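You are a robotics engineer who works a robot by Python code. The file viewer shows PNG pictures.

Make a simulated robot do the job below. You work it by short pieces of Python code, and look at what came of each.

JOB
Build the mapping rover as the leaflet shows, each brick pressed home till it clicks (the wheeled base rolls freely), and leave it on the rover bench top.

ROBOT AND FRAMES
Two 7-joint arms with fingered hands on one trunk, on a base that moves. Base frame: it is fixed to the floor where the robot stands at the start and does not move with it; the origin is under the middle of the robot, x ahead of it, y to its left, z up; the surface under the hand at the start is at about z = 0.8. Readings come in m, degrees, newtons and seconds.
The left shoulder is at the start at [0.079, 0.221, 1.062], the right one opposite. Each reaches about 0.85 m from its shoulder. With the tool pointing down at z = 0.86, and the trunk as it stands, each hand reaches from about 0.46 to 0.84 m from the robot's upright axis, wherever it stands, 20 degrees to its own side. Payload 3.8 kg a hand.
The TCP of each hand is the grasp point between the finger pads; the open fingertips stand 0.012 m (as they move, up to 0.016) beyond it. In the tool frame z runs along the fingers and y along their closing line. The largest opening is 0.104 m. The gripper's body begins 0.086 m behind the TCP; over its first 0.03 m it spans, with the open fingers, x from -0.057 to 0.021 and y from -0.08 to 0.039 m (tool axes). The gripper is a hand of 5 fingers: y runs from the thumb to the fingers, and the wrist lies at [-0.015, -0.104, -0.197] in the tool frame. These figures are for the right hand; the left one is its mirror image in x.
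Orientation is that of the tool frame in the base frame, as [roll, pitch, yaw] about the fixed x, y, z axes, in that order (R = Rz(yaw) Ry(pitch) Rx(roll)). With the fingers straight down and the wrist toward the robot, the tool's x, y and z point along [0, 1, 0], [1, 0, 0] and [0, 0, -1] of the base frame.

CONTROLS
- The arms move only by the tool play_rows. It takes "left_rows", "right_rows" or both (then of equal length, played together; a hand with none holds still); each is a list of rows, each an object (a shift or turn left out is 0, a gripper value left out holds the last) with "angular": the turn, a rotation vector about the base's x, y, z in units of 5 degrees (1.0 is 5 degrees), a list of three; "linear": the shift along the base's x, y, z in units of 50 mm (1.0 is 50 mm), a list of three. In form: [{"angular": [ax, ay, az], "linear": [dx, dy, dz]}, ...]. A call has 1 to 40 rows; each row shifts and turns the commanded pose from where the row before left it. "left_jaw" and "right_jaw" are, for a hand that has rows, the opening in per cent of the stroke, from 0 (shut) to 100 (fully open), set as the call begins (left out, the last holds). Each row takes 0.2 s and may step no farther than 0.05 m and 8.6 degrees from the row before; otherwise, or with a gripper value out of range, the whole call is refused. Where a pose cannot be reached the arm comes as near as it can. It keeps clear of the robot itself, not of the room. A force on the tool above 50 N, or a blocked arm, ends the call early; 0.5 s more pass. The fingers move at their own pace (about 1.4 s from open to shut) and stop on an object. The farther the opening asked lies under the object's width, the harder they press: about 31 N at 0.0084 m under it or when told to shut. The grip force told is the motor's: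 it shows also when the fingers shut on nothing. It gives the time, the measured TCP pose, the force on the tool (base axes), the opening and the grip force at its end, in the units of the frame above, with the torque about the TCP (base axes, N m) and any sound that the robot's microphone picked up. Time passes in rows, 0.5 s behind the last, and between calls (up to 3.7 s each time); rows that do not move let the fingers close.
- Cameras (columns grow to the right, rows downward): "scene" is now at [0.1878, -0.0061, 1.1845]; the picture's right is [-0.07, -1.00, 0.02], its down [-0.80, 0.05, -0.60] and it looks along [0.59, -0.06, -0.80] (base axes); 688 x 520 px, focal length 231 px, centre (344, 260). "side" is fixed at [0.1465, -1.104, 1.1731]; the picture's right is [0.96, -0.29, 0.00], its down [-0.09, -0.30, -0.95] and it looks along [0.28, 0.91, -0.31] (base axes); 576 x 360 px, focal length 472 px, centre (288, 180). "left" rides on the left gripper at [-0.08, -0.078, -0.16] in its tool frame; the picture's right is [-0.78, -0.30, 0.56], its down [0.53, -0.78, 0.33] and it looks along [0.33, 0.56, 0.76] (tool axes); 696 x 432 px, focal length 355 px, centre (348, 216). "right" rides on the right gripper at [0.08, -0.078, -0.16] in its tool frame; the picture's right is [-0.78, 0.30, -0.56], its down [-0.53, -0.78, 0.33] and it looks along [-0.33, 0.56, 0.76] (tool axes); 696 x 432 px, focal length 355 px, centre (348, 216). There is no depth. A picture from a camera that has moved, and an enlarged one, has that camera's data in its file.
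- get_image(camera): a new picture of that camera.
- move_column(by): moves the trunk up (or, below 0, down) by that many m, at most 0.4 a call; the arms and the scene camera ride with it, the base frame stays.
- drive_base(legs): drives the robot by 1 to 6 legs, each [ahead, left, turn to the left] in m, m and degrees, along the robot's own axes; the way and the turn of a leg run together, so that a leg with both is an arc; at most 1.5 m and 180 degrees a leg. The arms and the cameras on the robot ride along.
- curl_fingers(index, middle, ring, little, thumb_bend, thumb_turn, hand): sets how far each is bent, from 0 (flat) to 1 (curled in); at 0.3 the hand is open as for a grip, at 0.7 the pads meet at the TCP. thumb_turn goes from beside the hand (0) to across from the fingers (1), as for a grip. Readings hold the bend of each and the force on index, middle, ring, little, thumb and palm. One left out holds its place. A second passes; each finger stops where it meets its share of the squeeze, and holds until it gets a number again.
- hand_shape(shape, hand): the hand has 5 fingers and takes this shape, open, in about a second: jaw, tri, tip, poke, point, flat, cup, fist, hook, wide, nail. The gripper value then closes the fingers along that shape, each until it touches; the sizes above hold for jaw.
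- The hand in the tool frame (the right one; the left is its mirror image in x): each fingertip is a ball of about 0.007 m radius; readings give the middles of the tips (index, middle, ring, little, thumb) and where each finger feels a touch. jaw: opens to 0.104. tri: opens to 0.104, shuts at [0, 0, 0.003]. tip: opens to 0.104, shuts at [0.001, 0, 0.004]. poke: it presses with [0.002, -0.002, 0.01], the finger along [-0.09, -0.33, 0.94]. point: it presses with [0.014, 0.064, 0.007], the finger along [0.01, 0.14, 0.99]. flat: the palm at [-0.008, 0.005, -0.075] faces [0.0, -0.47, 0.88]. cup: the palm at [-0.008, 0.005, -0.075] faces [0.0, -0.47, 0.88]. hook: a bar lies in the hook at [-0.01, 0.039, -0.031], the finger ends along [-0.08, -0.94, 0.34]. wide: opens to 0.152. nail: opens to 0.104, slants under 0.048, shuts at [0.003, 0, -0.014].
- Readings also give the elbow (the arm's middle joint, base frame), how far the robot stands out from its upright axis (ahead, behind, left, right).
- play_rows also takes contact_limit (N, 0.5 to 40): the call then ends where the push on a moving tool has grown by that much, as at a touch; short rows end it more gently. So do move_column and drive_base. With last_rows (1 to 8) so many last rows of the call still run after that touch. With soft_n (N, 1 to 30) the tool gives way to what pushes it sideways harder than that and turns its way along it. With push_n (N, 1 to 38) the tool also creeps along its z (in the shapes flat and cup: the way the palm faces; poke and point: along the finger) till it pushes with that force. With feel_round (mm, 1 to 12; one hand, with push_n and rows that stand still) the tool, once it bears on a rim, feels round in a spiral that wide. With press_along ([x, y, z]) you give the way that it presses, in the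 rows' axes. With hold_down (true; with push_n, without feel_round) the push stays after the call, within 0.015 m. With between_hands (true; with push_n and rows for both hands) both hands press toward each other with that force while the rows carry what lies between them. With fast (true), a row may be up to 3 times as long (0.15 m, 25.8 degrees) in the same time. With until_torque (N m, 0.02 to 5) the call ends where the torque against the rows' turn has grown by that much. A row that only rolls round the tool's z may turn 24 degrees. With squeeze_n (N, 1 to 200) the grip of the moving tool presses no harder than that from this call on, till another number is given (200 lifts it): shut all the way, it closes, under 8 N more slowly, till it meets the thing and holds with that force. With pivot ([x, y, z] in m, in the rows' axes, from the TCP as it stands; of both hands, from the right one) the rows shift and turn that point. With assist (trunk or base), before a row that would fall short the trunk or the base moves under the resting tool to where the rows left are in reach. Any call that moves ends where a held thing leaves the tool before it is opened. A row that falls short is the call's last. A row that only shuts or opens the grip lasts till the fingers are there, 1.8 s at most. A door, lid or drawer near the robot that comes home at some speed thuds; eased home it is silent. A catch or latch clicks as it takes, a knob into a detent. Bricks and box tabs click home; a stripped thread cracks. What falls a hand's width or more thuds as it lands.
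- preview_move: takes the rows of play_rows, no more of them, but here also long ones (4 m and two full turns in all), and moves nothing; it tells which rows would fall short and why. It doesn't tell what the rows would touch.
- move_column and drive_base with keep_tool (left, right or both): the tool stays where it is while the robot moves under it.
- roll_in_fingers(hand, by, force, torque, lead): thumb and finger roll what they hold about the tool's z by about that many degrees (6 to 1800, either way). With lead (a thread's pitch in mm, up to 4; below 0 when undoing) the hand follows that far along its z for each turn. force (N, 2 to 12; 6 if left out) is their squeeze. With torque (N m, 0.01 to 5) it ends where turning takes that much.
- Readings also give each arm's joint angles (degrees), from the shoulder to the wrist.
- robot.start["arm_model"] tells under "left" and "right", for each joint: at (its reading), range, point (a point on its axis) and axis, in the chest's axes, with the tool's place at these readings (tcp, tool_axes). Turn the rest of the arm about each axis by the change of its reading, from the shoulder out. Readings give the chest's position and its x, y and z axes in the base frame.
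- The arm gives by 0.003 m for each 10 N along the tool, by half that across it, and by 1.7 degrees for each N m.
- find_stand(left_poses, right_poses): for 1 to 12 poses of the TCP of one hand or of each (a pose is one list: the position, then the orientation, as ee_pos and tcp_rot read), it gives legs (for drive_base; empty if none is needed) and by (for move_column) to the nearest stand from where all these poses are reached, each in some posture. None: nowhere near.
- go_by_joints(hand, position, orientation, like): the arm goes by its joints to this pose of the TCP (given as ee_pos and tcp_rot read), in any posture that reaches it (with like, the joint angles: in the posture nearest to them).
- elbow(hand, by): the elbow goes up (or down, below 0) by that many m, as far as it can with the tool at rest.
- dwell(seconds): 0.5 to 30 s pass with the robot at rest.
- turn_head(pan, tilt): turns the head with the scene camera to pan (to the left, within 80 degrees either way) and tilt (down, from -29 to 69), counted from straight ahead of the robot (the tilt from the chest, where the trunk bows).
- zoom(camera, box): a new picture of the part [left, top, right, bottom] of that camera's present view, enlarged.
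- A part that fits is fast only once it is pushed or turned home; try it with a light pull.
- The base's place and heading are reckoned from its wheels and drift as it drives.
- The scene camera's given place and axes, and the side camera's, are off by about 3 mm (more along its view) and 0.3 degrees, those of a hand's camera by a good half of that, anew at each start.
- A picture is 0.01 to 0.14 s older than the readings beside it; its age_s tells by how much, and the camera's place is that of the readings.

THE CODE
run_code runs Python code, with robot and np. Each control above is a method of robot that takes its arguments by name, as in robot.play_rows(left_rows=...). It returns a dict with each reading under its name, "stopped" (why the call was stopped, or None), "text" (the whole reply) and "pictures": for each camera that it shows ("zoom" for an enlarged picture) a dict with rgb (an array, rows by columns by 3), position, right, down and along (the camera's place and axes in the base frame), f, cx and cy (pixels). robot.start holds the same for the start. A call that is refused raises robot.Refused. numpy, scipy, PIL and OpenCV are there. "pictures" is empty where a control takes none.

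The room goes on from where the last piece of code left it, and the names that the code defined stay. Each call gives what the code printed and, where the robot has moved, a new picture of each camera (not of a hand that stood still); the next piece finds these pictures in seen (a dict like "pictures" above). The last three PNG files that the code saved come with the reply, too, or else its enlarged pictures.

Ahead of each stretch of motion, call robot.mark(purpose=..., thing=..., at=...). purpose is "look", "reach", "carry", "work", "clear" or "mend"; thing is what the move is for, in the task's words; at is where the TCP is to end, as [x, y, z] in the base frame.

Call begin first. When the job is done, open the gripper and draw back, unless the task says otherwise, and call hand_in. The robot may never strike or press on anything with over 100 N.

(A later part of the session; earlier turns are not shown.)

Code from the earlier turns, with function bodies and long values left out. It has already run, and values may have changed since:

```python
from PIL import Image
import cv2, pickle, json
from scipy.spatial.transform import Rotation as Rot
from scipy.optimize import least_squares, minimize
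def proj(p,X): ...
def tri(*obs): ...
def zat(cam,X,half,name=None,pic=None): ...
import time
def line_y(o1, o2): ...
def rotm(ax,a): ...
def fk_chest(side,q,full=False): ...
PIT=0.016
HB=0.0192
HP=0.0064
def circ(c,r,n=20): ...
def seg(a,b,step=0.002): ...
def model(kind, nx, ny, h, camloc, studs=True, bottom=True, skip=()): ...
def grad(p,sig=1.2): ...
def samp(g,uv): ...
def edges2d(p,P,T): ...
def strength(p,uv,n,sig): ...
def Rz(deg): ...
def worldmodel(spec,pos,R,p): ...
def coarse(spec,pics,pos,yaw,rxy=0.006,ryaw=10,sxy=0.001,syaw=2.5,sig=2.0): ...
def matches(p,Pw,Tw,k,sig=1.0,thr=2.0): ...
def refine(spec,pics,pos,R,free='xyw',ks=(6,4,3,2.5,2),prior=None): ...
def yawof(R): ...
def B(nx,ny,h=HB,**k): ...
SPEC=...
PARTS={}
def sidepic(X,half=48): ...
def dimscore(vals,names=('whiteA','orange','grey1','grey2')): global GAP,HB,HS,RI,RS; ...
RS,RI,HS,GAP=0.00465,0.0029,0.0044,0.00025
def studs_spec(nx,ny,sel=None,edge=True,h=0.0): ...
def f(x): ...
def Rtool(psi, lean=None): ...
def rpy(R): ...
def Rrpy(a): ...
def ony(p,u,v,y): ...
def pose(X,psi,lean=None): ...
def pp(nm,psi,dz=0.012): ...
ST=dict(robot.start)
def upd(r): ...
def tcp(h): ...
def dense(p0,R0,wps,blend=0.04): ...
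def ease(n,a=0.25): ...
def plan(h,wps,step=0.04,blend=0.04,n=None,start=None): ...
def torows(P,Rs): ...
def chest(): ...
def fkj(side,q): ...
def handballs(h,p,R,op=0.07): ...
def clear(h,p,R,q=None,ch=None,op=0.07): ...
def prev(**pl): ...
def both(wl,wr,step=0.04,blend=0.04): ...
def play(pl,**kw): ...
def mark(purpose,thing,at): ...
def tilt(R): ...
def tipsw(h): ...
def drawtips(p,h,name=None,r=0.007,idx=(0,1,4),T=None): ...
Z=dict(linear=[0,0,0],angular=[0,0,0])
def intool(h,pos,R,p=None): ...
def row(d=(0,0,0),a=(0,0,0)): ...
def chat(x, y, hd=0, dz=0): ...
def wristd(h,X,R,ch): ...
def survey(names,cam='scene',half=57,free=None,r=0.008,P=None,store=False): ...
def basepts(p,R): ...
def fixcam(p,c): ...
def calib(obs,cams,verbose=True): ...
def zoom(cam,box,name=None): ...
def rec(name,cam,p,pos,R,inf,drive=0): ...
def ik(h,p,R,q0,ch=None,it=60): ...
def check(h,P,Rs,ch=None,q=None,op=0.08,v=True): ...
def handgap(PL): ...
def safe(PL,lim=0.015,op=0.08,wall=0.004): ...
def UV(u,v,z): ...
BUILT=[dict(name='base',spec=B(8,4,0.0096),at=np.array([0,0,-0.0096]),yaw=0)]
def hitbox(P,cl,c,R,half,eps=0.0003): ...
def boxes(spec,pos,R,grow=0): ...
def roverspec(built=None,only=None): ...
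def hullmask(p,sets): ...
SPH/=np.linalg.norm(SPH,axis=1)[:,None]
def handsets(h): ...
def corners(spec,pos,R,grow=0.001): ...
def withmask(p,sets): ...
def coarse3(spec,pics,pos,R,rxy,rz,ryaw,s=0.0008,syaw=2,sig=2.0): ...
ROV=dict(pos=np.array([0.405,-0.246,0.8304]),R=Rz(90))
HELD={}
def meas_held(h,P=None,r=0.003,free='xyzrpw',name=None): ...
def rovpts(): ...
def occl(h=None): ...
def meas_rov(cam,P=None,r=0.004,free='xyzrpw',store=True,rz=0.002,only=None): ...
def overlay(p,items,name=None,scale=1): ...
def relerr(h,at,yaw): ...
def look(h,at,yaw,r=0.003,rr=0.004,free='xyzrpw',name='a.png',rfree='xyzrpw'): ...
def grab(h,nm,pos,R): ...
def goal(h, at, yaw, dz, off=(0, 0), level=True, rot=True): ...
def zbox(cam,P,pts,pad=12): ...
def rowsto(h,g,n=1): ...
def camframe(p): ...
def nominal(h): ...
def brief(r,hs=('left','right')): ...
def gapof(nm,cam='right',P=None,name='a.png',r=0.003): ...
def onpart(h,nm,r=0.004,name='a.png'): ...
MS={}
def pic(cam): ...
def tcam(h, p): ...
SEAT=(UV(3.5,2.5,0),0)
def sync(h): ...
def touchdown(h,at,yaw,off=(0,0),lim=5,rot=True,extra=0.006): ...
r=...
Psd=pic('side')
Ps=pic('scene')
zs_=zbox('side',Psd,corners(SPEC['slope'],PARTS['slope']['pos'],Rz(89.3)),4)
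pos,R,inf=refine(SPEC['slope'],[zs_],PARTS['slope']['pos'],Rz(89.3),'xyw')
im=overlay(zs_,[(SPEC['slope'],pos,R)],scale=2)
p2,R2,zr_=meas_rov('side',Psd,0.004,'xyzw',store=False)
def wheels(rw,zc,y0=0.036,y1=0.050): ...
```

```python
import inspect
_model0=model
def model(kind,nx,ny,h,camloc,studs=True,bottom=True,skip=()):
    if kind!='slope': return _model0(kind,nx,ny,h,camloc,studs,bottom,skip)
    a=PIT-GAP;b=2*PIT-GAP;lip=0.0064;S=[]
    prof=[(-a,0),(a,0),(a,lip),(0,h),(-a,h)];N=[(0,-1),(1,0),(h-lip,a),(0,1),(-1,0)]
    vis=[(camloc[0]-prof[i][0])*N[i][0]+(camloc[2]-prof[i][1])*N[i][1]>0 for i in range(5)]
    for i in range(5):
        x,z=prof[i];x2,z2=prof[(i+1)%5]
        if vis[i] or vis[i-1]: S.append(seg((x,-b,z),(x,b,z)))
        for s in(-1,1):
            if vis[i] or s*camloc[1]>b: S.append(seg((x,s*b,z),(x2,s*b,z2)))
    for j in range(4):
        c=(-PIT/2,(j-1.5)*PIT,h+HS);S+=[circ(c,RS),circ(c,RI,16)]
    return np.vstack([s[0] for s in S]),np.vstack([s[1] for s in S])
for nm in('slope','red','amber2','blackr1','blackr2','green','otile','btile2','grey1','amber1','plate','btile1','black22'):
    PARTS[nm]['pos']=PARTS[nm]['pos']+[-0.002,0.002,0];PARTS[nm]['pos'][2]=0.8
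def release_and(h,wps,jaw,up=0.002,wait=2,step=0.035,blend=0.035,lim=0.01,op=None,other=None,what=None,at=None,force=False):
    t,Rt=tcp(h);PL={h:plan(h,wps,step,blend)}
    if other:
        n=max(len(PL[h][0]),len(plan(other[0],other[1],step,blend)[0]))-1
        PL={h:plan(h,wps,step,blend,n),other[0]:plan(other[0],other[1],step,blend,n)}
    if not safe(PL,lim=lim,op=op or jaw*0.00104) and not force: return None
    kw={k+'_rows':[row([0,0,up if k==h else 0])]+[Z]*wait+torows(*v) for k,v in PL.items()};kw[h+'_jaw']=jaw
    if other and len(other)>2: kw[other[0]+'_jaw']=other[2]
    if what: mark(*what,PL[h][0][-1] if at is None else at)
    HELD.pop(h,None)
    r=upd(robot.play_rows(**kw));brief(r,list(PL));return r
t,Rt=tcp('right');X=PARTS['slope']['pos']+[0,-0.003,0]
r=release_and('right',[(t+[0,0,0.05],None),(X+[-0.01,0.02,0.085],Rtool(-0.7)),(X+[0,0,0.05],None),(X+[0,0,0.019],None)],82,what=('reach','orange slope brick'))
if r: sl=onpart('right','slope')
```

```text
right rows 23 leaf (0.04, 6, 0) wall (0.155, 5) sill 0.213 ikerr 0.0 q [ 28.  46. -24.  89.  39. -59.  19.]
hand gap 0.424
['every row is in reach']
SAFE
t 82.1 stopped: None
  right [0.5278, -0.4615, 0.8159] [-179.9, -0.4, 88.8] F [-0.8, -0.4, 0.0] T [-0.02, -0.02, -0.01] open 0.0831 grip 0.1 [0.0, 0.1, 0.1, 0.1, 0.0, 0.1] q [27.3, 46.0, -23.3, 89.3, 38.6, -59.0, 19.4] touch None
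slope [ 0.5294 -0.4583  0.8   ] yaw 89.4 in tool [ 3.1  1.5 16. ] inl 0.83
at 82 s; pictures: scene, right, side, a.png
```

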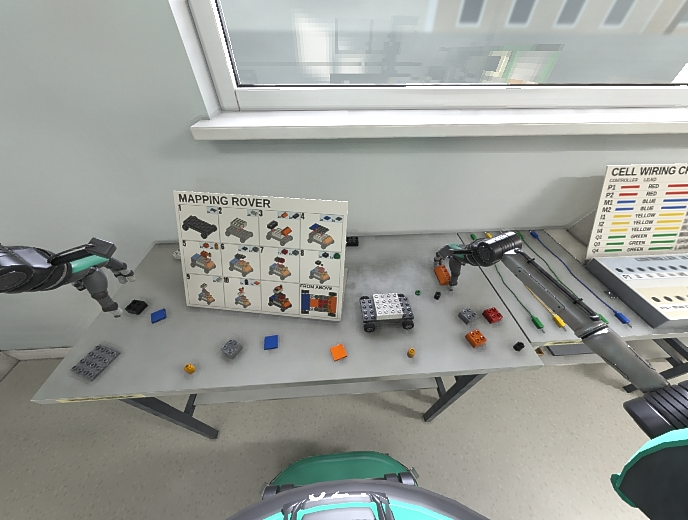

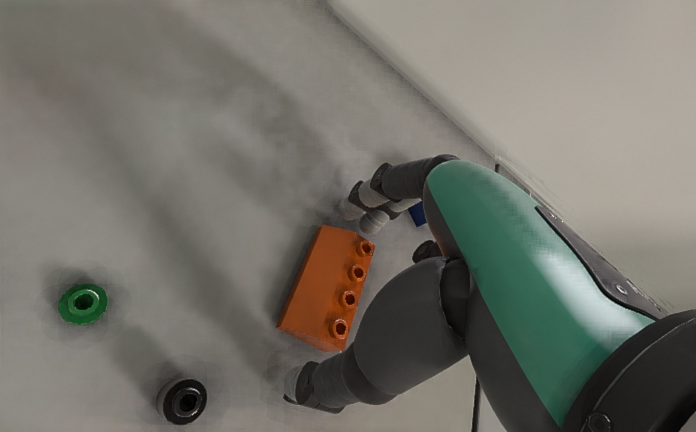

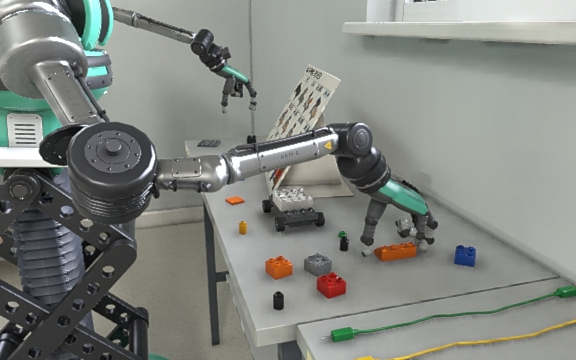

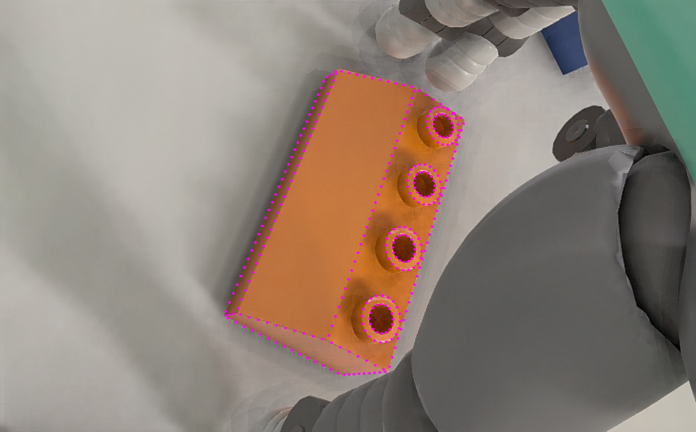

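```python
print(MS)
def inhand(h,pos,P=None):
    P=P or pic(h);t,Rt=tcam(h,P);return Rt.T@(pos-t)
e=inhand('right',sl[0]);print(e*1000)
t,Rt=tcp('right');d=Rt@(e-np.array([0.003,-0.0005,0.0152]));print(d)
mark('reach','orange slope brick',t+d)
r=upd(robot.play_rows(right_rows=[row(d,[0,0,0.6]),Z,Z,Z,Z,Z],right_jaw=0));brief(r,['right'])
def hold(h,nm,pintool,Rw,words):
    t,Rt=tcp(h);HELD[h]=dict(name=nm,spec=SPEC[PARTS[nm]['k']],p=np.array(pintool),R=Rt.T@Rw,words=words);sync(h)
hold('right','slope',[0.003,-0.0005,0.0152],sl[1],'orange slope brick')
meas_held('right',r=0.002);overlay(HELD['right']['z'],[(HELD['right']['spec'],HELD['right']['pos'],HELD['right']['Rw'])],'a.png')
meas_rov('scene',free='xyw',rz=0,store=False);
```

```text
{('right', 'tri'): {63.9: array([ 0.0806, -0.0752, -0.1612]), 70.7: array([ 0.0784, -0.0723, -0.1626]), 72.8: array([ 0.0808, -0.0732, -0.1622]), 76.1: array([ 0.0792, -0.0746, -0.1605]), 82.1: array([ 0.0814, -0.0757, -0.1626])}}
[ 1.8338  3.0288 16.7738]
[ 0.0035 -0.0012 -0.0016]
t 83.8 stopped: None
  right [0.5318, -0.4629, 0.816] [-179.8, -0.4, 89.4] F [-0.4, 1.0, 0.2] T [0.01, 0.05, 0.04] open 0.052 grip 30.6 [15.2, 14.2, 0.1, 0.0, 29.5, 0.0] q [28.2, 45.6, -23.6, 87.9, 39.2, -58.6, 18.0] touch [[0.0083, 0.0326, 0.0041], [-0.0096, 0.0319, 0.0044], None, None, [-0.0008, -0.0314, 0.0027]]
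  + right_mean force : [-0.04, 0.01, 0.08]
held [ 0.5321 -0.4601  0.7996] yaw 89.59 tilt [-0.6   0.06] in tool [ 2.68  0.32 16.44] inl 0.65 250 sd [0.22 0.12 0.27 0.28 0.37 0.18]
rover/scene [ 0.4088 -0.2593  0.8321] yaw 90.69 tilt [0. 0.] inl 0.72 1469 sd [0.04 0.04 0.05]
at 84 s; pictures: scene, right, side, a.png
```

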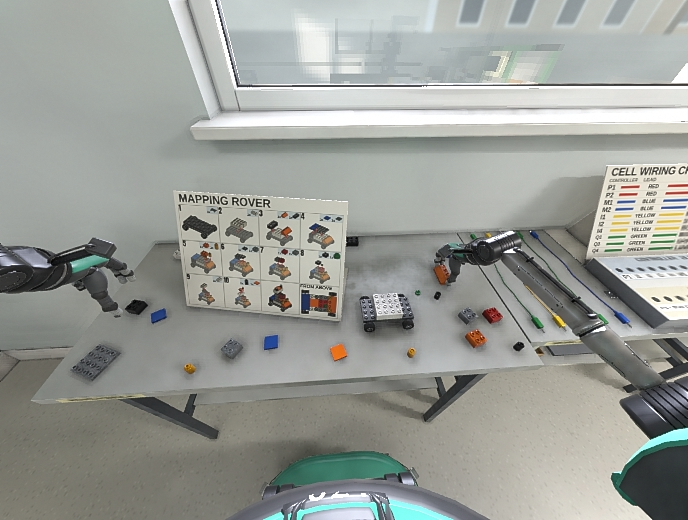

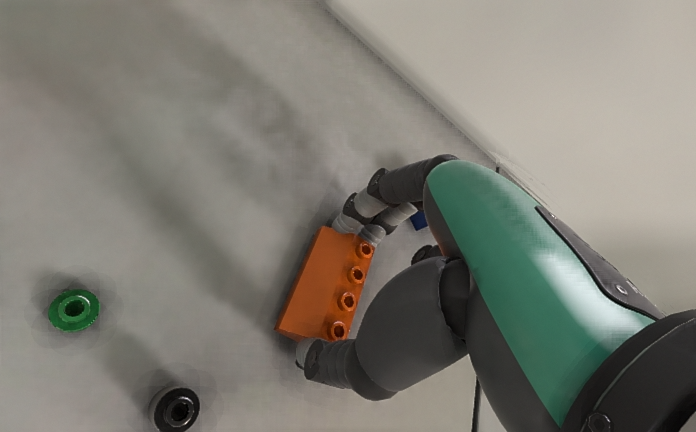

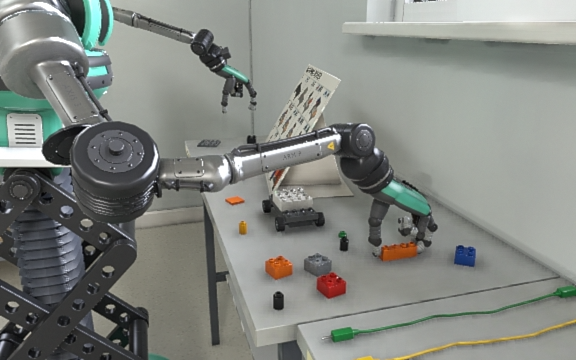

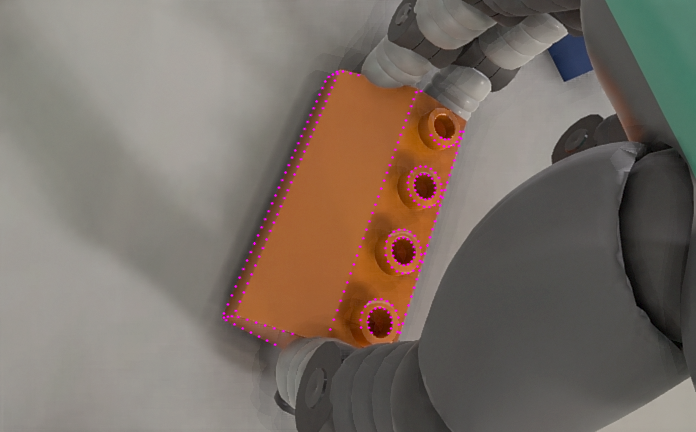

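```python
ROV['pos']=np.array([0.4095,-0.2565,0.8315]);ROV['R']=Rz(90.6)
SEAT=(UV(6.5,1.5,0),0)
def carry(h,seat,off=(0,0),dz=0.012,zc=None,via=(),step=0.035,lim=0.01,op=0.064,rot=True,run=True,other=None,lift=0.04,blend=0.03):
    sync(h);t,Rt=tcp(h);g=goal(h,*seat,dz,off,rot=rot);zc=zc or g[0][2]+0.035
    wps=[(t+[0,0,lift],None)]+list(via)+[(np.r_[g[0][:2],zc],g[1]),g]
    PL={h:plan(h,wps,step,blend)};kw={}
    if other:
        n=max(len(PL[h][0]),len(plan(other[0],other[1],step,blend)[0]))-1
        PL={h:plan(h,wps,step,blend,n),other[0]:plan(other[0],other[1],step,blend,n)}
        if len(other)>2: kw[other[0]+'_jaw']=other[2]
    if not safe(PL,lim=lim,op=op) or not run: return None
    mark('carry',HELD[h]['words'],g[0]);r=play(PL,**kw);brief(r,list(PL));return r
r=carry('right',SEAT,off=(0.005,0),dz=0.013,zc=0.90,via=[([0.49,-0.39,0.895],None)])
if r: look('right',*SEAT)
```

```text
right rows 14 leaf (0.031, 5, 13) wall (0.162, 5) sill 0.221 ikerr 0.0001 q [ 28.  31. -44. 121.  12. -88.  51.]
hand gap 0.305
['every row is in reach']
SAFE
t 87.1 stopped: None
  right [0.4086, -0.2064, 0.8603] [-179.3, -0.2, 90.6] F [0.3, 0.4, 0.0] T [0.02, -0.01, -0.02] open 0.0498 grip 30.9 [15.6, 15.2, 0.0, 0.0, 30.9, 0.0] q [27.6, 31.0, -43.7, 120.9, 11.6, -88.6, 50.2] touch [[0.0086, 0.0316, 0.0039], [-0.0089, 0.0322, 0.0041], None, None, [0.0002, -0.0315, 0.0026]]
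held [ 0.4088 -0.2032  0.8452] yaw 91.08 tilt [0.1  1.18] in tool [ 3.1   0.39 15.07] inl 0.61 236 sd [0.16 0.1  0.23 0.26 0.28 0.15]
rover/right [ 0.4074 -0.2528  0.8279] yaw 89.18 tilt [ 4.55 -1.87] inl 0.04 89 sd [0.2  0.26 0.44 0.42 0.51 0.15]
held - seat in rover axes, mm [ 2.11  0.56 15.77] turn [-4.45  3.06  1.78]
at 87 s; pictures: scene, right, side, a.png
```

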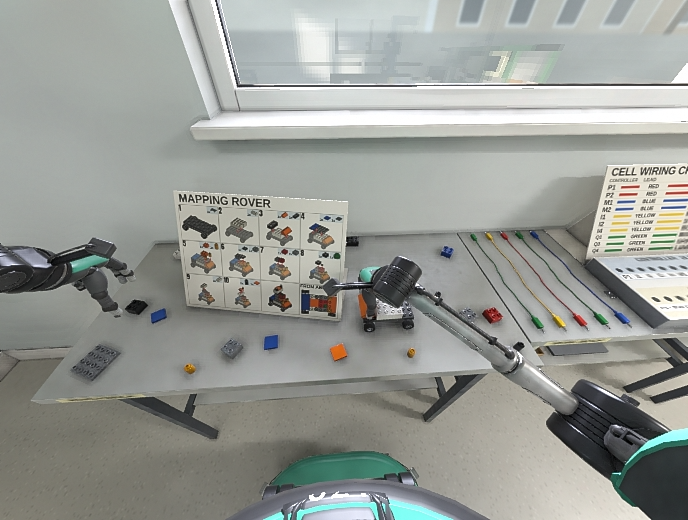

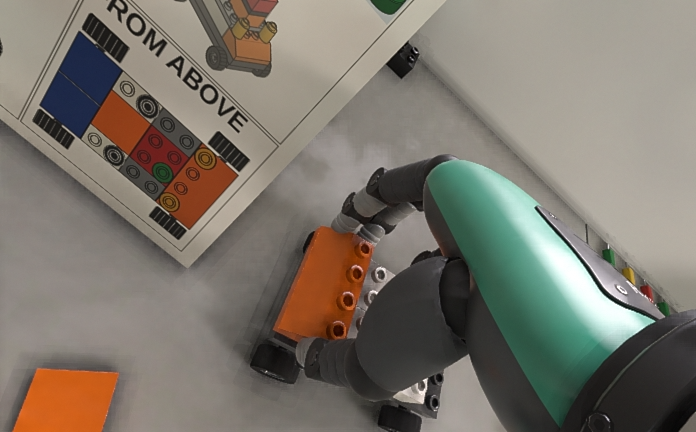

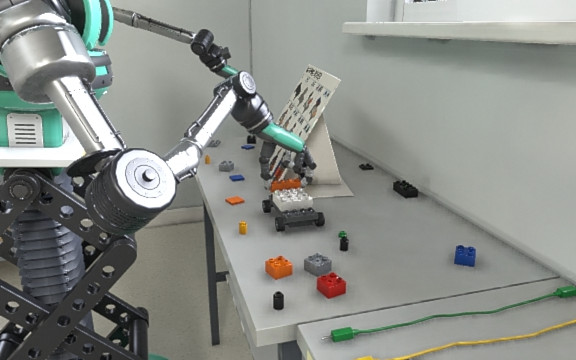

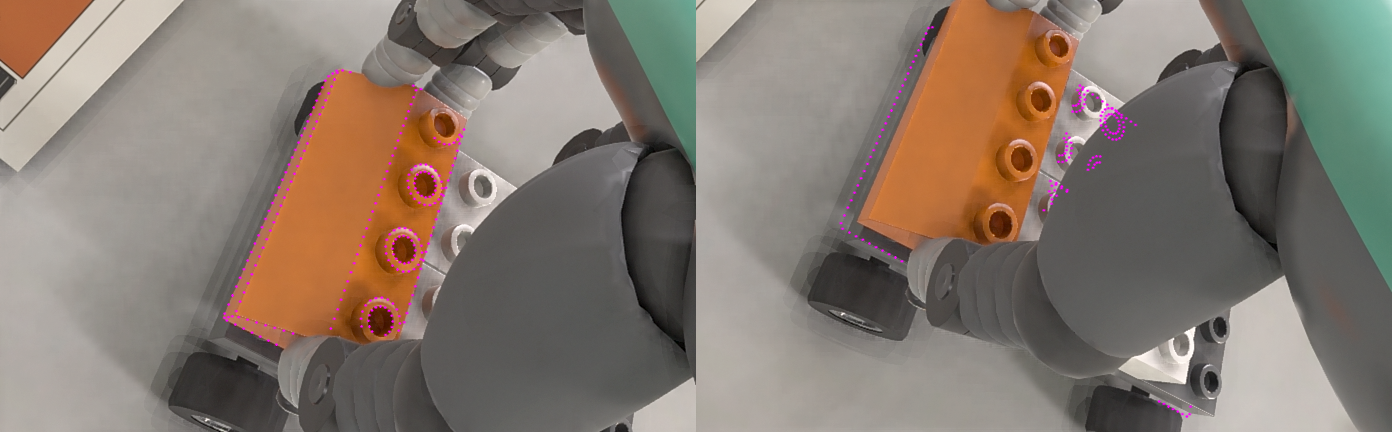

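```python
BODY=np.array([(423,170),(445,153),(477,166),(696,315),(696,432),(518,432),(468,357),(440,300),(438,255),(423,212)],float)
THUMB={64:np.array([(445,253),(470,300),(468,357),(440,374),(388,404),(355,394),(320,386),(295,372),(295,341),(320,336),(353,338),(363,298),(398,268)],float)}
FING={64:np.array([(333,224),(348,193),(378,166),(432,156),(427,207),(387,230),(374,246),(345,234)],float)}
def polymask(p,h,key):
    H,W=p['rgb'].shape[:2];m=np.ones((H,W),np.uint8);k=p['f']/355.2
    for poly in(BODY,THUMB[key],FING[key]):
        q=poly.copy()
        if h=='left': q[:,0]=696-q[:,0]
        q=(q-[348,216])*k+[p['cx'],p['cy']];cv2.fillPoly(m,[q.astype(np.int32)],0)
    return m>0
def armsets(h):
    p,R=tcp(h);X,r=handballs(h,p,R,0.05);C,CR=chest();_,_,P,_=fkj(h,ST[h+'_joint angles']);sh,el,wr=[C+CR@P[i] for i in(1,3,5)]
    cap=lambda a,ra,b,rb:np.vstack([a+SPH*ra,b+SPH*rb])
    return [np.vstack([X[i]+SPH*r[i] for i in(8,9,10,11)]+[X[12]+SPH*0.03]),cap(X[12],0.03,wr,0.036),cap(wr,0.028,el,0.03),el+SPH*0.06,cap(el,0.04,sh,0.05),X[14]+SPH*0.018]
def matches(p,Pw,Tw,k,sig=1.0,thr=2.0):
    uv,n=edges2d(p,Pw,Tw);s=np.arange(-k,k+0.01,0.25);gx,gy=grad(p,sig);U=uv[:,None]+s[None,:,None]*n[:,None]
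    GX,GY=samp(gx,U),samp(gy,U);S=np.linalg.norm(GX*n[:,None,0:1]+GY*n[:,None,1:2],axis=-1);St=np.linalg.norm(-GX*n[:,None,1:2]+GY*n[:,None,0:1],axis=-1)
    loc=np.zeros_like(S,bool);loc[:,1:-1]=(S[:,1:-1]>=S[:,:-2])&(S[:,1:-1]>S[:,2:]);loc&=St<0.55*S+0.3
    W=np.where(loc,np.minimum(S,25)*np.exp(-0.5*(s/(0.7*k))**2),0)
    i=W.argmax(1);r=np.arange(len(i));ok=(W[r,i]>0)&(S[r,i]>thr)
    H,Wd=p['rgb'].shape[:2];ok&=(uv[:,0]>k)&(uv[:,0]<Wd-k)&(uv[:,1]>k)&(uv[:,1]<H-k)
    if 'mask' in p: ok&=p['mask'][np.clip(uv[:,1].astype(int),0,H-1),np.clip(uv[:,0].astype(int),0,Wd-1)]
    return uv+s[i][:,None]*n,n,ok,np.sqrt(np.minimum(S[r,i],12)/12)
def pair_points(sp,rp,rR,hp,hR,cam_o,built=None):
    # visible model points of the rover and of the loose part (rover frame / part frame)
    built=BUILT if built is None else built
    cl=rR.T@(cam_o-rp);P,T=roverspec(built)(cl);hid=np.zeros(len(P),bool)
    for c,R,half in boxes(sp,hp,hR,0.0006): hid|=hitbox(P,cl,c,R,half)
    if sp.get('studs',True):
        for i in range(sp['nx'] if sp['kind']!='slope' else 1):
            for j in range(sp['ny']):
                c=hp+hR@np.array([(i-(sp['nx']-1)/2)*PIT,(j-(sp['ny']-1)/2)*PIT,sp['h']+HS/2]);hid|=hitbox(P,cl,c,hR,np.array([RS,RS,HS/2+0.0005]))
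    Q,U=model(sp['kind'],sp['nx'],sp['ny'],sp['h'],hR.T@(cl-hp),sp.get('studs',True));h2=np.zeros(len(Q),bool)
    for b in built:
        for c,R,half in boxes(b['spec'],b['at'],Rz(b['yaw'])): h2|=hitbox(Q@hR.T+hp,cl,c,R,half)
    return P[~hid],T[~hid],Q[~h2],U[~h2]
DZ=dict(scene=0.8312,side=0.8300,left=0.8312,right=0.8318)
OFFS=dict(scene=np.array([-0.0005,-0.003,0]),side=np.array([0.002,0,0]),left=np.zeros(3),right=np.zeros(3))
def joint(h,seat,sp=None,cams=None,key=None,rel=None,built=None,name='a.png',rr=0.004,rh=0.003,tiltprior=None,extra={}):
    cams=cams or (h,'scene','side');held=sp is None;built=BUILT if built is None else built
    if held: sync(h);sp=HELD[h]['spec']
    rp0=ROV['pos'].copy();rR0=Rz(yawof(ROV['R']));rnd=sp['kind']=='round'
    if rel is None: hp=rR0.T@(HELD[h]['pos']-rp0);hR=rR0.T@HELD[h]['Rw']
    else: hp,hR=rel
    V=[]
    for cam in cams:
        P=pic(cam);rp=rp0+OFFS[cam];rp[2]=DZ[cam];pts=corners(sp,rp+rR0@hp,rR0@hR)
        allp=np.vstack([corners(b['spec'],b['at'],Rz(b['yaw']),0) for b in built])@rR0.T+rp
        zs=[zbox(cam,P,np.vstack([allp,pts]),5)]
        if cam in('left','right'): zs.append(zbox(cam,P,pts,22))
        for z in zs:
            if cam==h and key in THUMB: z['mask']=polymask(z,h,key)
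            elif cam==h: z['mask']=hullmask(z,handsets(h))&(polymask(z,h,64) if 0 else True)
            else: z['mask']=hullmask(z,[s for k in('left','right') if k!=cam for s in handsets(k)+armsets(k)])
            for poly in extra.get(cam,[]):
                m=z['mask'].astype(np.uint8);q=(np.array(poly,float)-[P['cx'],P['cy']])*z['f']/P['f']+[z['cx'],z['cy']];cv2.fillPoly(m,[q.astype(np.int32)],0);z['mask']=m>0
        V.append(dict(cam=cam,zs=zs,rp=rp,rR=rR0.copy(),rp0=rp.copy(),P=P))
    # start values
    for i,v in enumerate(V):
        o=np.array(v['P']['position'])
        if i==0 and rh:
            z=v['zs'][-1];Q=pair_points(sp,v['rp'],v['rR'],hp,hR,o,built)[2:]
            pw,Rw=coarse3(lambda cl:Q,[z],v['rp']+v['rR']@hp,v['rR']@hR,rh,min(rh,0.002),0 if rnd else 3,syaw=1.5)
            pw,Rw,_=refine(lambda cl:Q,[z],pw,Rw,'xyz' if rnd else 'xyzw',ks=(8,5,3))
        else: pw,Rw=v['rp']+v['rR']@hp,v['rR']@hR
        if i==0:
            Pp=pair_points(sp,v['rp'],v['rR'],v['rR'].T@(pw-v['rp']),v['rR'].T@Rw,o,built)[:2]
            if rr: v['rp'],v['rR']=coarse3(lambda cl:Pp,v['zs'][:1],v['rp'],v['rR'],rr,0,1,s=0.0007,syaw=1,sig=1.5)
            hp=v['rR'].T@(pw-v['rp']);hR=v['rR'].T@Rw;sh=v['rp']-v['rp0']
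        else:
            a,b,c,d=pair_points(sp,v['rp'],v['rR'],hp,hR,o,built);Pp=(np.vstack([a,c@hR.T+hp]),np.vstack([b,d@hR.T]))
            try: v['rp'],v['rR']=coarse3(lambda cl:Pp,v['zs'][:1],v['rp']+sh,V[0]['rR'],0.004,0.001 if v['cam']=='side' else 0,0,s=0.0006,sig=1.5)
            except Exception as e: print('no start for',v['cam'])
    hR0=hR.copy() if tiltprior is None else tiltprior[0];tp=(3.0 if tiltprior is None else tiltprior[1])
    for k in(5,4,3,2.5,2,2):
        M=[]
        for i,v in enumerate(V):
            a,b,c,d=pair_points(sp,v['rp'],v['rR'],hp,hR,np.array(v['P']['position']),built)
            for j,z in enumerate(v['zs']):
                kk=k*(1.3 if j else 1);wz=0.75 if len(v['zs'])>1 else 1
                tg,n,ok,w=matches(z,a@v['rR'].T+v['rp'],b@v['rR'].T,kk);M.append((i,z,0,a[ok],tg[ok],n[ok],w[ok]*wz))
                tg,n,ok,w=matches(z,(c@hR.T+hp)@v['rR'].T+v['rp'],d@hR.T@v['rR'].T,kk);M.append((i,z,1,c[ok],tg[ok],n[ok],w[ok]*wz))
        rv=lambda a:cv2.Rodrigues(np.radians(a))[0]
        def unp(x): return hp+x[:3]*1e-3,rv(x[3:6])@hR,[(v['rp']+x[6+6*i:9+6*i]*1e-3,rv(x[9+6*i:12+6*i])@v['rR']) for i,v in enumerate(V)]
        def data(x):
            p_,R_,W_=unp(x);r=[]
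            for i,z,isH,Pm,tg,n,w in M:
                X=Pm@R_.T+p_ if isH else Pm;r.append(((proj(z,X@W_[i][1].T+W_[i][0])-tg)*n).sum(1)*w)
            return r
        def res(x):
            p_,R_,W_=unp(x);r=np.concatenate(data(x));r=np.sign(r)*np.sqrt(0.49*np.log1p(r*r/0.49))/0.8;pr=[]
            for i,(a,b) in enumerate(W_):
                pr+=list(np.degrees(b[:2,2])/0.12)+[(a[2]-V[i]['rp0'][2])/0.0008]
                if i: pr+=list(((a-V[i]['rp0'])-(W_[0][0]-V[0]['rp0']))[:2]/0.002)+[((yawof(b)-yawof(W_[0][1])+180)%360-180)/0.2]
            e=np.degrees(Rot.from_matrix(R_@hR0.T).as_rotvec());pr+=[e[0]/tp,e[1]/tp,e[2]/(0.1 if rnd else 10)]
            return np.r_[r,pr]
        s=least_squares(res,np.zeros(6+6*len(V)),diff_step=None,x_scale=1.0,max_nfev=12)
        rr_=data(s.x);hp,hR,W_=unp(s.x)
        for v,(a,b) in zip(V,W_): v['rp'],v['rR']=a,b
    sdv=np.sqrt(np.diag(np.linalg.inv(s.jac.T@s.jac)))[:6]
    cnt={}
    for m,r in zip(M,rr_): cnt[(V[m[0]]['cam'],'part' if m[2] else 'rover')]=cnt.get((V[m[0]]['cam'],'part' if m[2] else 'rover'),0)+int((abs(r)<0.6).sum())
    ROV.update(pos=V[0]['rp']-OFFS[V[0]['cam']],R=V[0]['rR'])
    if held:
        t,Rt=tcp(h);Hd=HELD[h];Hd['pos']=ROV['pos']+ROV['R']@hp;Hd['Rw']=ROV['R']@hR;Hd['p']=Rt.T@(Hd['pos']-t);Hd['R']=Rt.T@Hd['Rw']
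    d=hp-seat[0];tr=np.degrees(Rot.from_matrix(hR@Rz(seat[1]).T).as_rotvec())
    print('part - seat (u,v,z mm)',(d*1000).round(2),'turn',tr.round(2) if not rnd else tilt(hR),'sd',sdv.round(2),cnt)
    for v in V: print('   rover in',v['cam'],v['rp'],round(yawof(v['rR']),2),tilt(v['rR']))
    if held and h==cams[0]: print('   in tool',(inhand(h,Hd['pos'],V[0]['P'])*1000).round(1))
    ims=[]
    for v in V:
        a,b,c,d_=pair_points(sp,v['rp'],v['rR'],hp,hR,np.array(v['P']['position']),built)
        for z in v['zs']:
            im=overlay(z,[(lambda cl:(a,b),v['rp'],v['rR']),(lambda cl:(c,d_),v['rp']+v['rR']@hp,v['rR']@hR)]);ims.append(cv2.resize(im,(696,int(696*im.shape[0]/im.shape[1])))) 
    if name:
        while len(ims)%2: ims.append(np.zeros_like(ims[-1]))
        rows_=[]
        for a,b in zip(ims[::2],ims[1::2]):
            H=max(len(a),len(b));rows_.append(np.hstack([np.pad(x,((0,H-len(x)),(0,0),(0,0))) for x in(a,b)]))
        Image.fromarray(np.vstack(rows_)).save(name)
    LAST.update(hp=hp,hR=hR,d=d,tr=tr,V=V);return d,tr
LAST={}
ROV['pos']=np.array([0.4095,-0.2565,0.8315]);ROV['R']=Rz(90.6)
t0=time.time();joint('right',SEAT,key=64);print(time.time()-t0)
```

```text
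part - seat (u,v,z mm) [ 6.83 -0.33 13.37] turn [0.39 1.39 0.3 ] sd [0.06 0.06 0.06 0.1  0.16 0.08] {('right', 'rover'): 261, ('right', 'part'): 487, ('scene', 'rover'): 319, ('scene', 'part'): 55, ('side', 'rover'): 835, ('side', 'part'): 94}
   rover in right [ 0.4087 -0.258   0.8322] 90.54 [0.08 0.06]
   rover in scene [ 0.4105 -0.26    0.8296] 90.59 [ 0.01 -0.  ]
   rover in side [ 0.412  -0.2558  0.8295] 90.47 [-0.09 -0.12]
   in tool [ 2.6  0.7 15.4]
8.066503286361694
at 87 s; pictures: a.png
```

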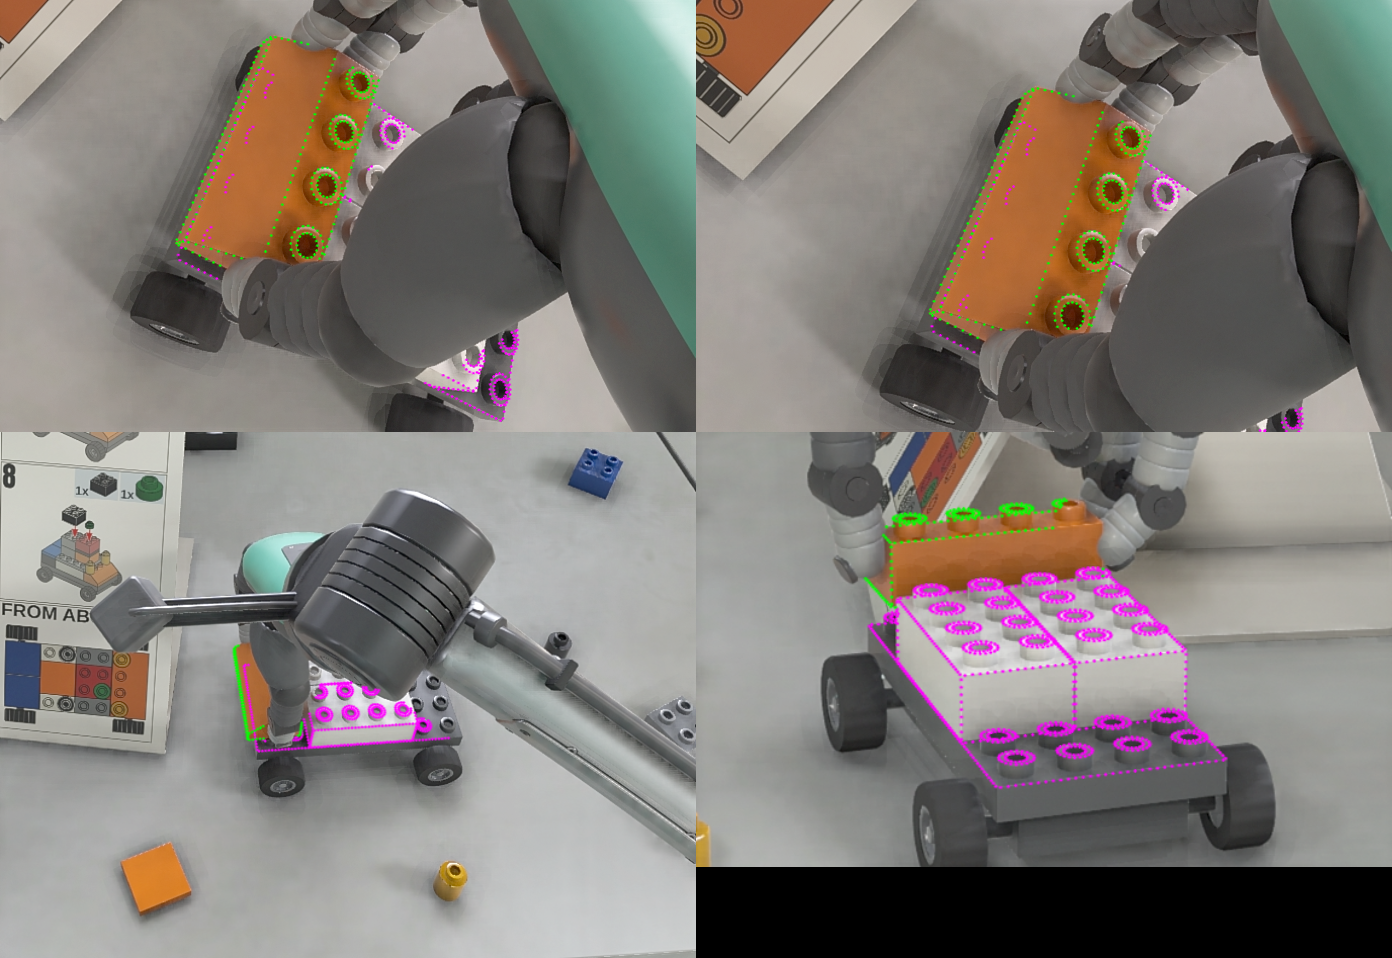

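```python
DZ.update(scene=0.830,side=0.8298);OFFS.update(scene=np.array([0.0015,-0.002,0]),side=np.array([0.003,0.001,0]))
_boxes0=boxes
def boxes(spec,pos,R,grow=0):
    if spec['kind']!='slope': return _boxes0(spec,pos,R,grow)
    out=[(pos+R@np.array([-PIT/2,0,HB/2]),R,np.array([PIT/2-GAP+grow,2*PIT-GAP+grow,HB/2+grow]))]
    for f in(0.25,0.5,0.75,1.0):
        x=(PIT-GAP)*f;h=HB-(HB-HP)*f;out.append((pos+R@np.array([x/2,0,h/2]),R,np.array([x/2+grow,2*PIT-GAP+grow,h/2+grow])))
    return out
ROV['R']=Rz(yawof(ROV['R']))
touchdown('right',*SEAT,off=(0.0003,0))
joint('right',SEAT,key=64);
```

```text
t 89.3 stopped: stopped in row 9 (right hand): the force on the tool changed by as much as was asked; the commanded pose now lies on the row's line, as far along as the tool got
  right [0.4085, -0.2124, 0.851] [-179.9, -1.7, 90.2] F [-0.3, 0.3, 1.8] T [-0.01, 0.02, -0.07] open 0.0497 grip 30.7 [16.1, 14.6, 0.0, 0.0, 30.8, 0.1] q [25.2, 32.7, -42.5, 121.2, 11.4, -85.1, 51.0] touch [[0.0085, 0.0318, 0.0043], [-0.0086, 0.0324, 0.0047], None, None, [0.0002, -0.0301, 0.003]]
part - seat (u,v,z mm) [0.13 0.05 3.41] turn [-0.45 -0.81  0.12] sd [0.05 0.06 0.05 0.1  0.16 0.08] {('right', 'rover'): 322, ('right', 'part'): 486, ('scene', 'rover'): 232, ('scene', 'part'): 66, ('side', 'rover'): 763, ('side', 'part'): 122}
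   rover in right [ 0.41   -0.2566  0.832 ] 90.56 [0.06 0.07]
   rover in scene [ 0.4109 -0.2599  0.8289] 90.56 [-0.01  0.06]
   rover in side [ 0.412  -0.2554  0.8296] 90.49 [-0.08 -0.12]
   in tool [ 3.1  1.2 15.3]
at 89 s; pictures: scene, right, side, a.png
```

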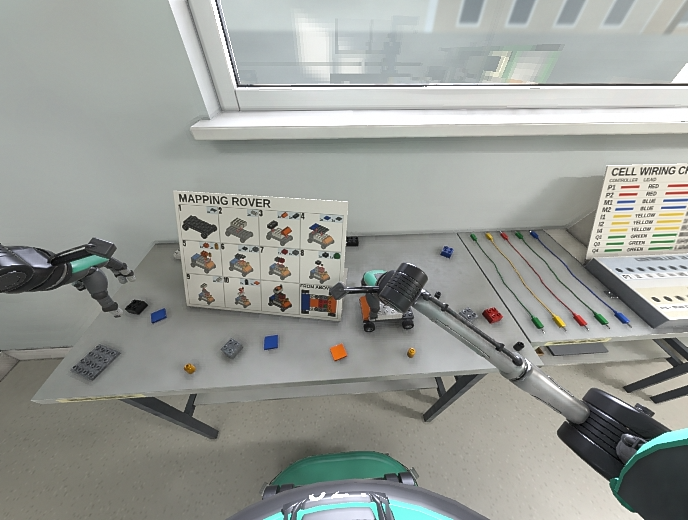

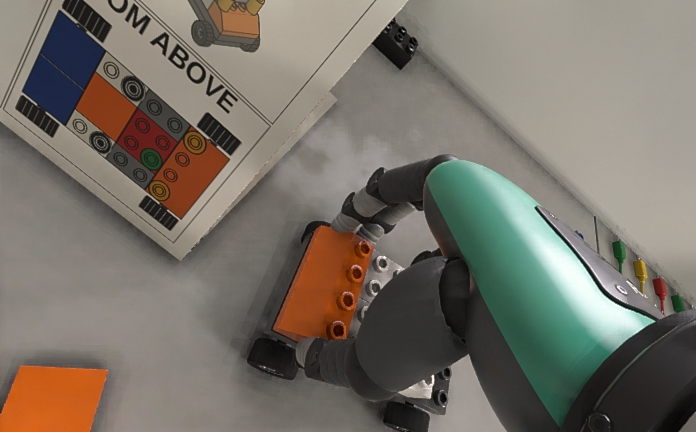

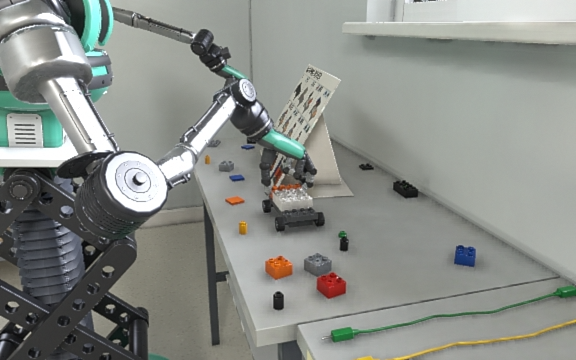

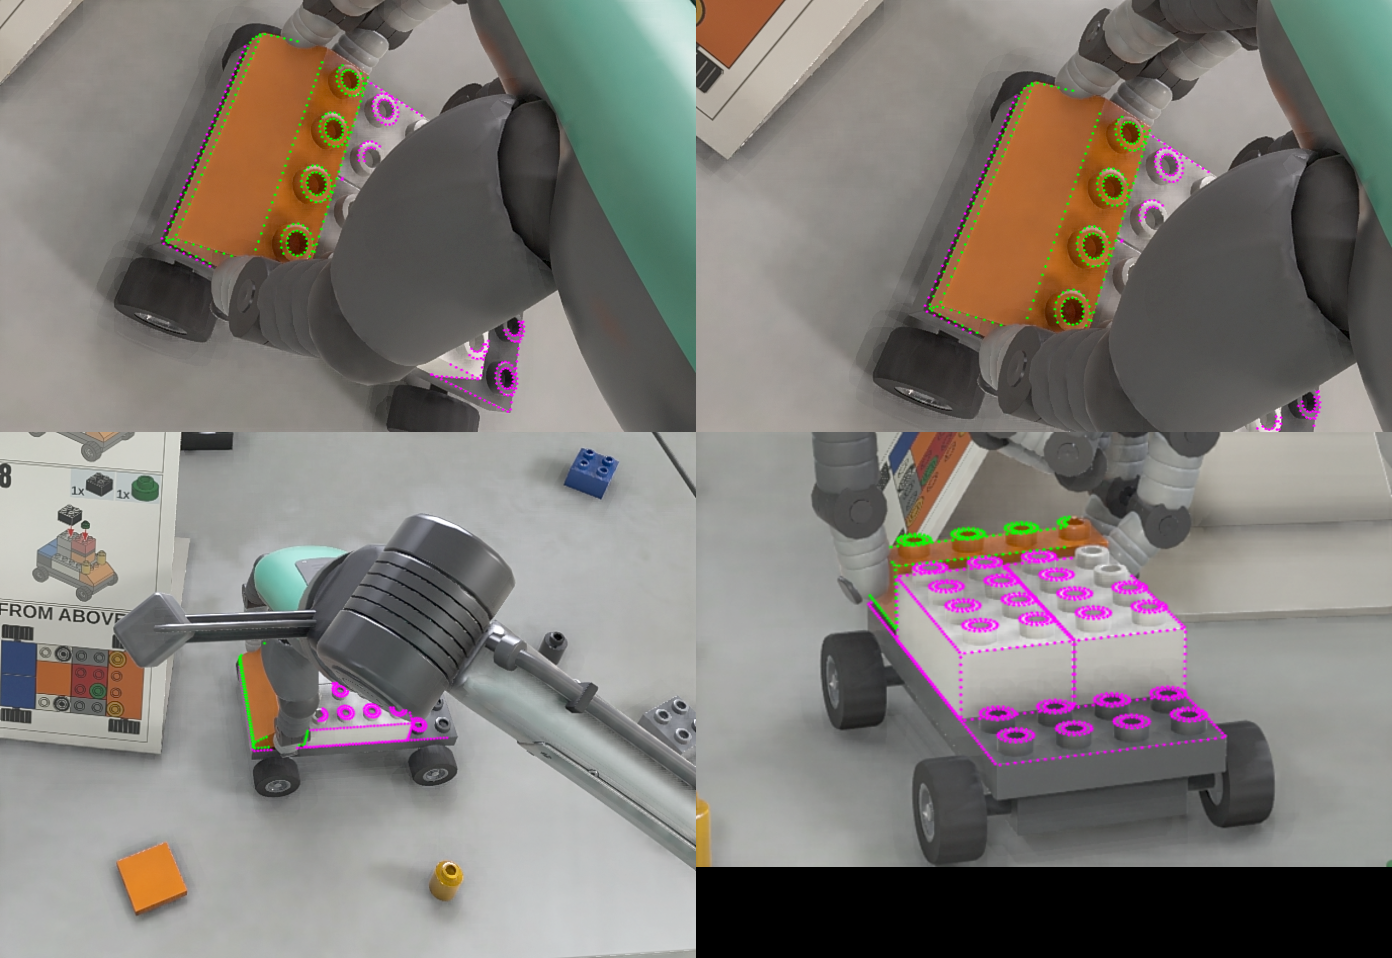

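```python
def press(h,F=31,n=14,a=(0,0,0),lat=(0,0,0),step=0.002,words=None):
    mark('work',words or HELD[h]['words'],tcp(h)[0]+[0,0,-0.0034])
    rows=[row(np.array([0,0,-step])+np.array(lat)/n,np.array(a)/4 if i<4 else (0,0,0)) for i in range(n)]
    r=upd(robot.play_rows(**{h+'_rows':rows},contact_limit=F));brief(r,[h]);return r
r=press('right',31,14,a=(-1.4,0.4,0))
joint('right',SEAT,key=64,cams=('right','side'));
```

```text
t 92.6 stopped: stopped in row 13 (right hand): the force on the tool changed by as much as was asked; the commanded pose now lies on the row's line, as far along as the tool got
  right [0.4117, -0.2121, 0.8464] [179.8, -0.7, 90.0] F [0.5, 0.5, 4.8] T [0.01, 0.04, -0.03] open 0.049 grip 31.0 [16.3, 14.9, 0.0, 0.0, 30.6, 0.0] q [25.5, 31.7, -43.2, 119.9, 10.1, -85.0, 50.7] touch [[0.0089, 0.0311, 0.0036], [-0.0075, 0.0301, 0.0041], None, None, [-0.0006, -0.0323, 0.0025]]
  + heard : click
part - seat (u,v,z mm) [0.12 0.11 0.04] turn [-0.14 -0.04  0.26] sd [0.07 0.07 0.05 0.1  0.18 0.09] {('right', 'rover'): 302, ('right', 'part'): 474, ('side', 'rover'): 719, ('side', 'part'): 105}
   rover in right [ 0.4121 -0.2548  0.8324] 90.66 [0.   0.04]
   rover in side [ 0.4141 -0.2536  0.8296] 90.72 [-0.07 -0.13]
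   in tool [ 4.1  0.1 14.7]
at 93 s; pictures: scene, right, side, a.png
```

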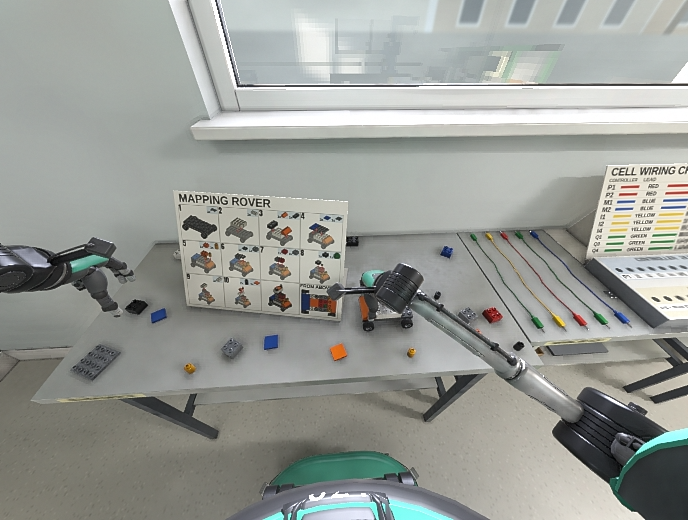

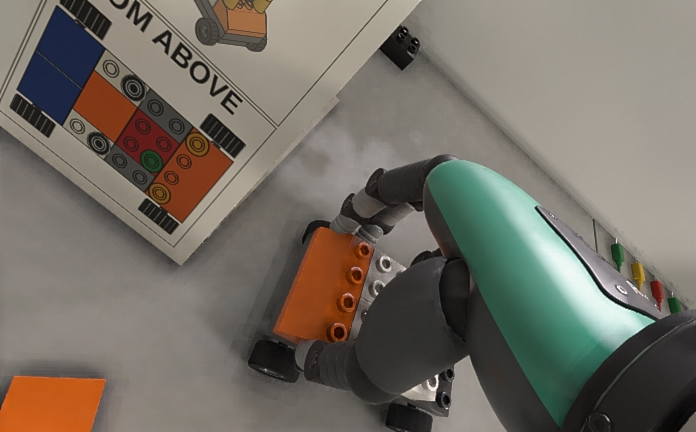

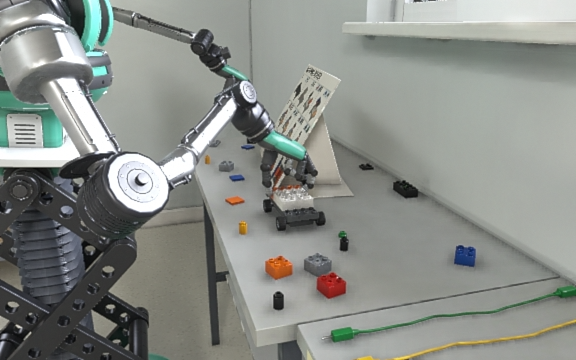

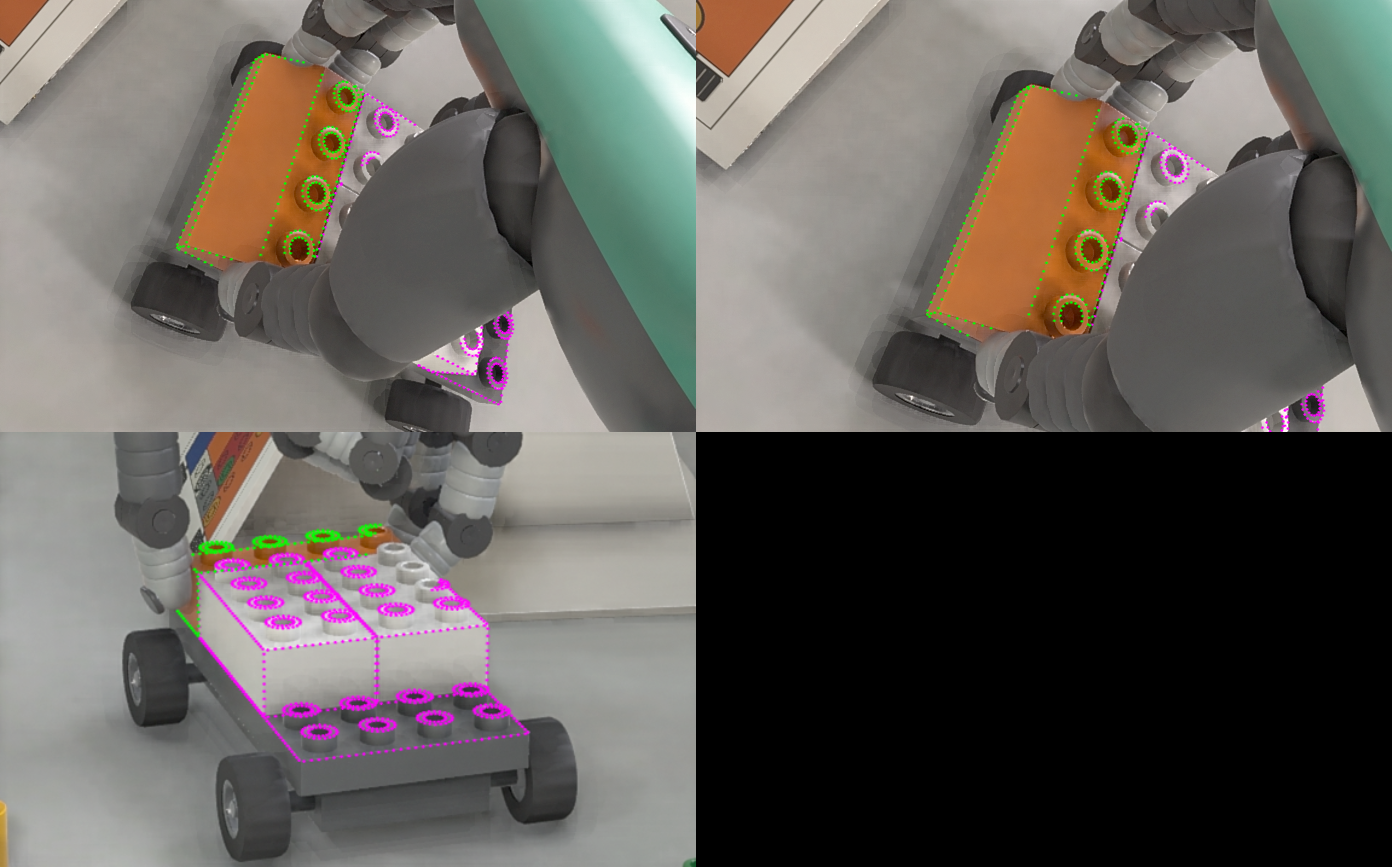

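```python
BUILT.append(dict(name='slope',spec=SPEC['slope'],at=SEAT[0],yaw=0))
PARTS['black24'].update(pos=np.array([0.7045,-0.1875,0.8]),yaw=87.0)
ax=Rz(87)@np.array([1,0,0]);Rb=Rtool(87,-20*ax);print(Rb.round(2))
X=PARTS['black24']['pos']+Rz(87)@np.array([0,0.002,0])+[0,0,0.013]-Rb@np.array([0,0,0.004])
print('grip TCP',X)
C_,CR_=chest();ch=(C_+[0.105,0,0],CR_)
t,Rt=tcp('right')
wps=[(t+[0,0,0.055],None),([0.47,-0.27,0.905],Rtool(45,-8*ax)),([0.555,-0.26,0.885],Rb)]
P1=plan('right',wps,0.035,0.035);c1=check('right',*P1,op=0.085)
P2=plan('right',[(X+[-0.012,0,0.045],None),(X,None)],0.02,0.02,start=(np.array([0.66,-0.26,0.885]),Rb));c2=check('right',*P2,ch=ch,q=c1['q'],op=0.085)
pl_,Rl_=tcp('left');print('left after drive',clear('left',pl_+[0.105,0,0],Rl_,ST['left_joint angles'],ch))
r=release_and('right',wps,80,up=0.003,what=('reach','black 2x4 brick'))
```

```text
[[-0.94  0.05  0.34]
 [ 0.05  1.   -0.02]
 [-0.34  0.   -0.94]]
grip TCP [ 0.7011 -0.1873  0.8168]
right rows 21 leaf (0.036, 5, 3) wall (0.154, 7) sill 0.155 ikerr 0.0002 q [ 52.  34. -42.  79.  77. -66. -70.]
right rows 8 leaf (0.085, 14, 5) wall (0.008, 7) sill 0.062 ikerr 0.0002 q [ 57.  17. -47.  55.  73. -58. -78.]
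left after drive {'leaf': (np.float64(0.065), 2), 'wall': (np.float64(0.168), 5), 'sill': np.float64(0.187)}
right rows 21 leaf (0.036, 5, 3) wall (0.154, 7) sill 0.155 ikerr 0.0002 q [ 52.  34. -42.  79.  77. -66. -70.]
hand gap 0.311
['every row is in reach']
SAFE
t 97.7 stopped: None
  right [0.5562, -0.2605, 0.8854] [-179.3, 19.9, 177.5] F [-0.4, -0.4, -0.5] T [0.0, -0.02, 0.04] open 0.0837 grip 0.0 [0.0, 0.1, 0.0, 0.0, 0.0, 0.1] q [51.8, 33.6, -41.4, 79.3, 75.7, -67.5, -70.2] touch None
at 98 s; pictures: scene, right, side
```

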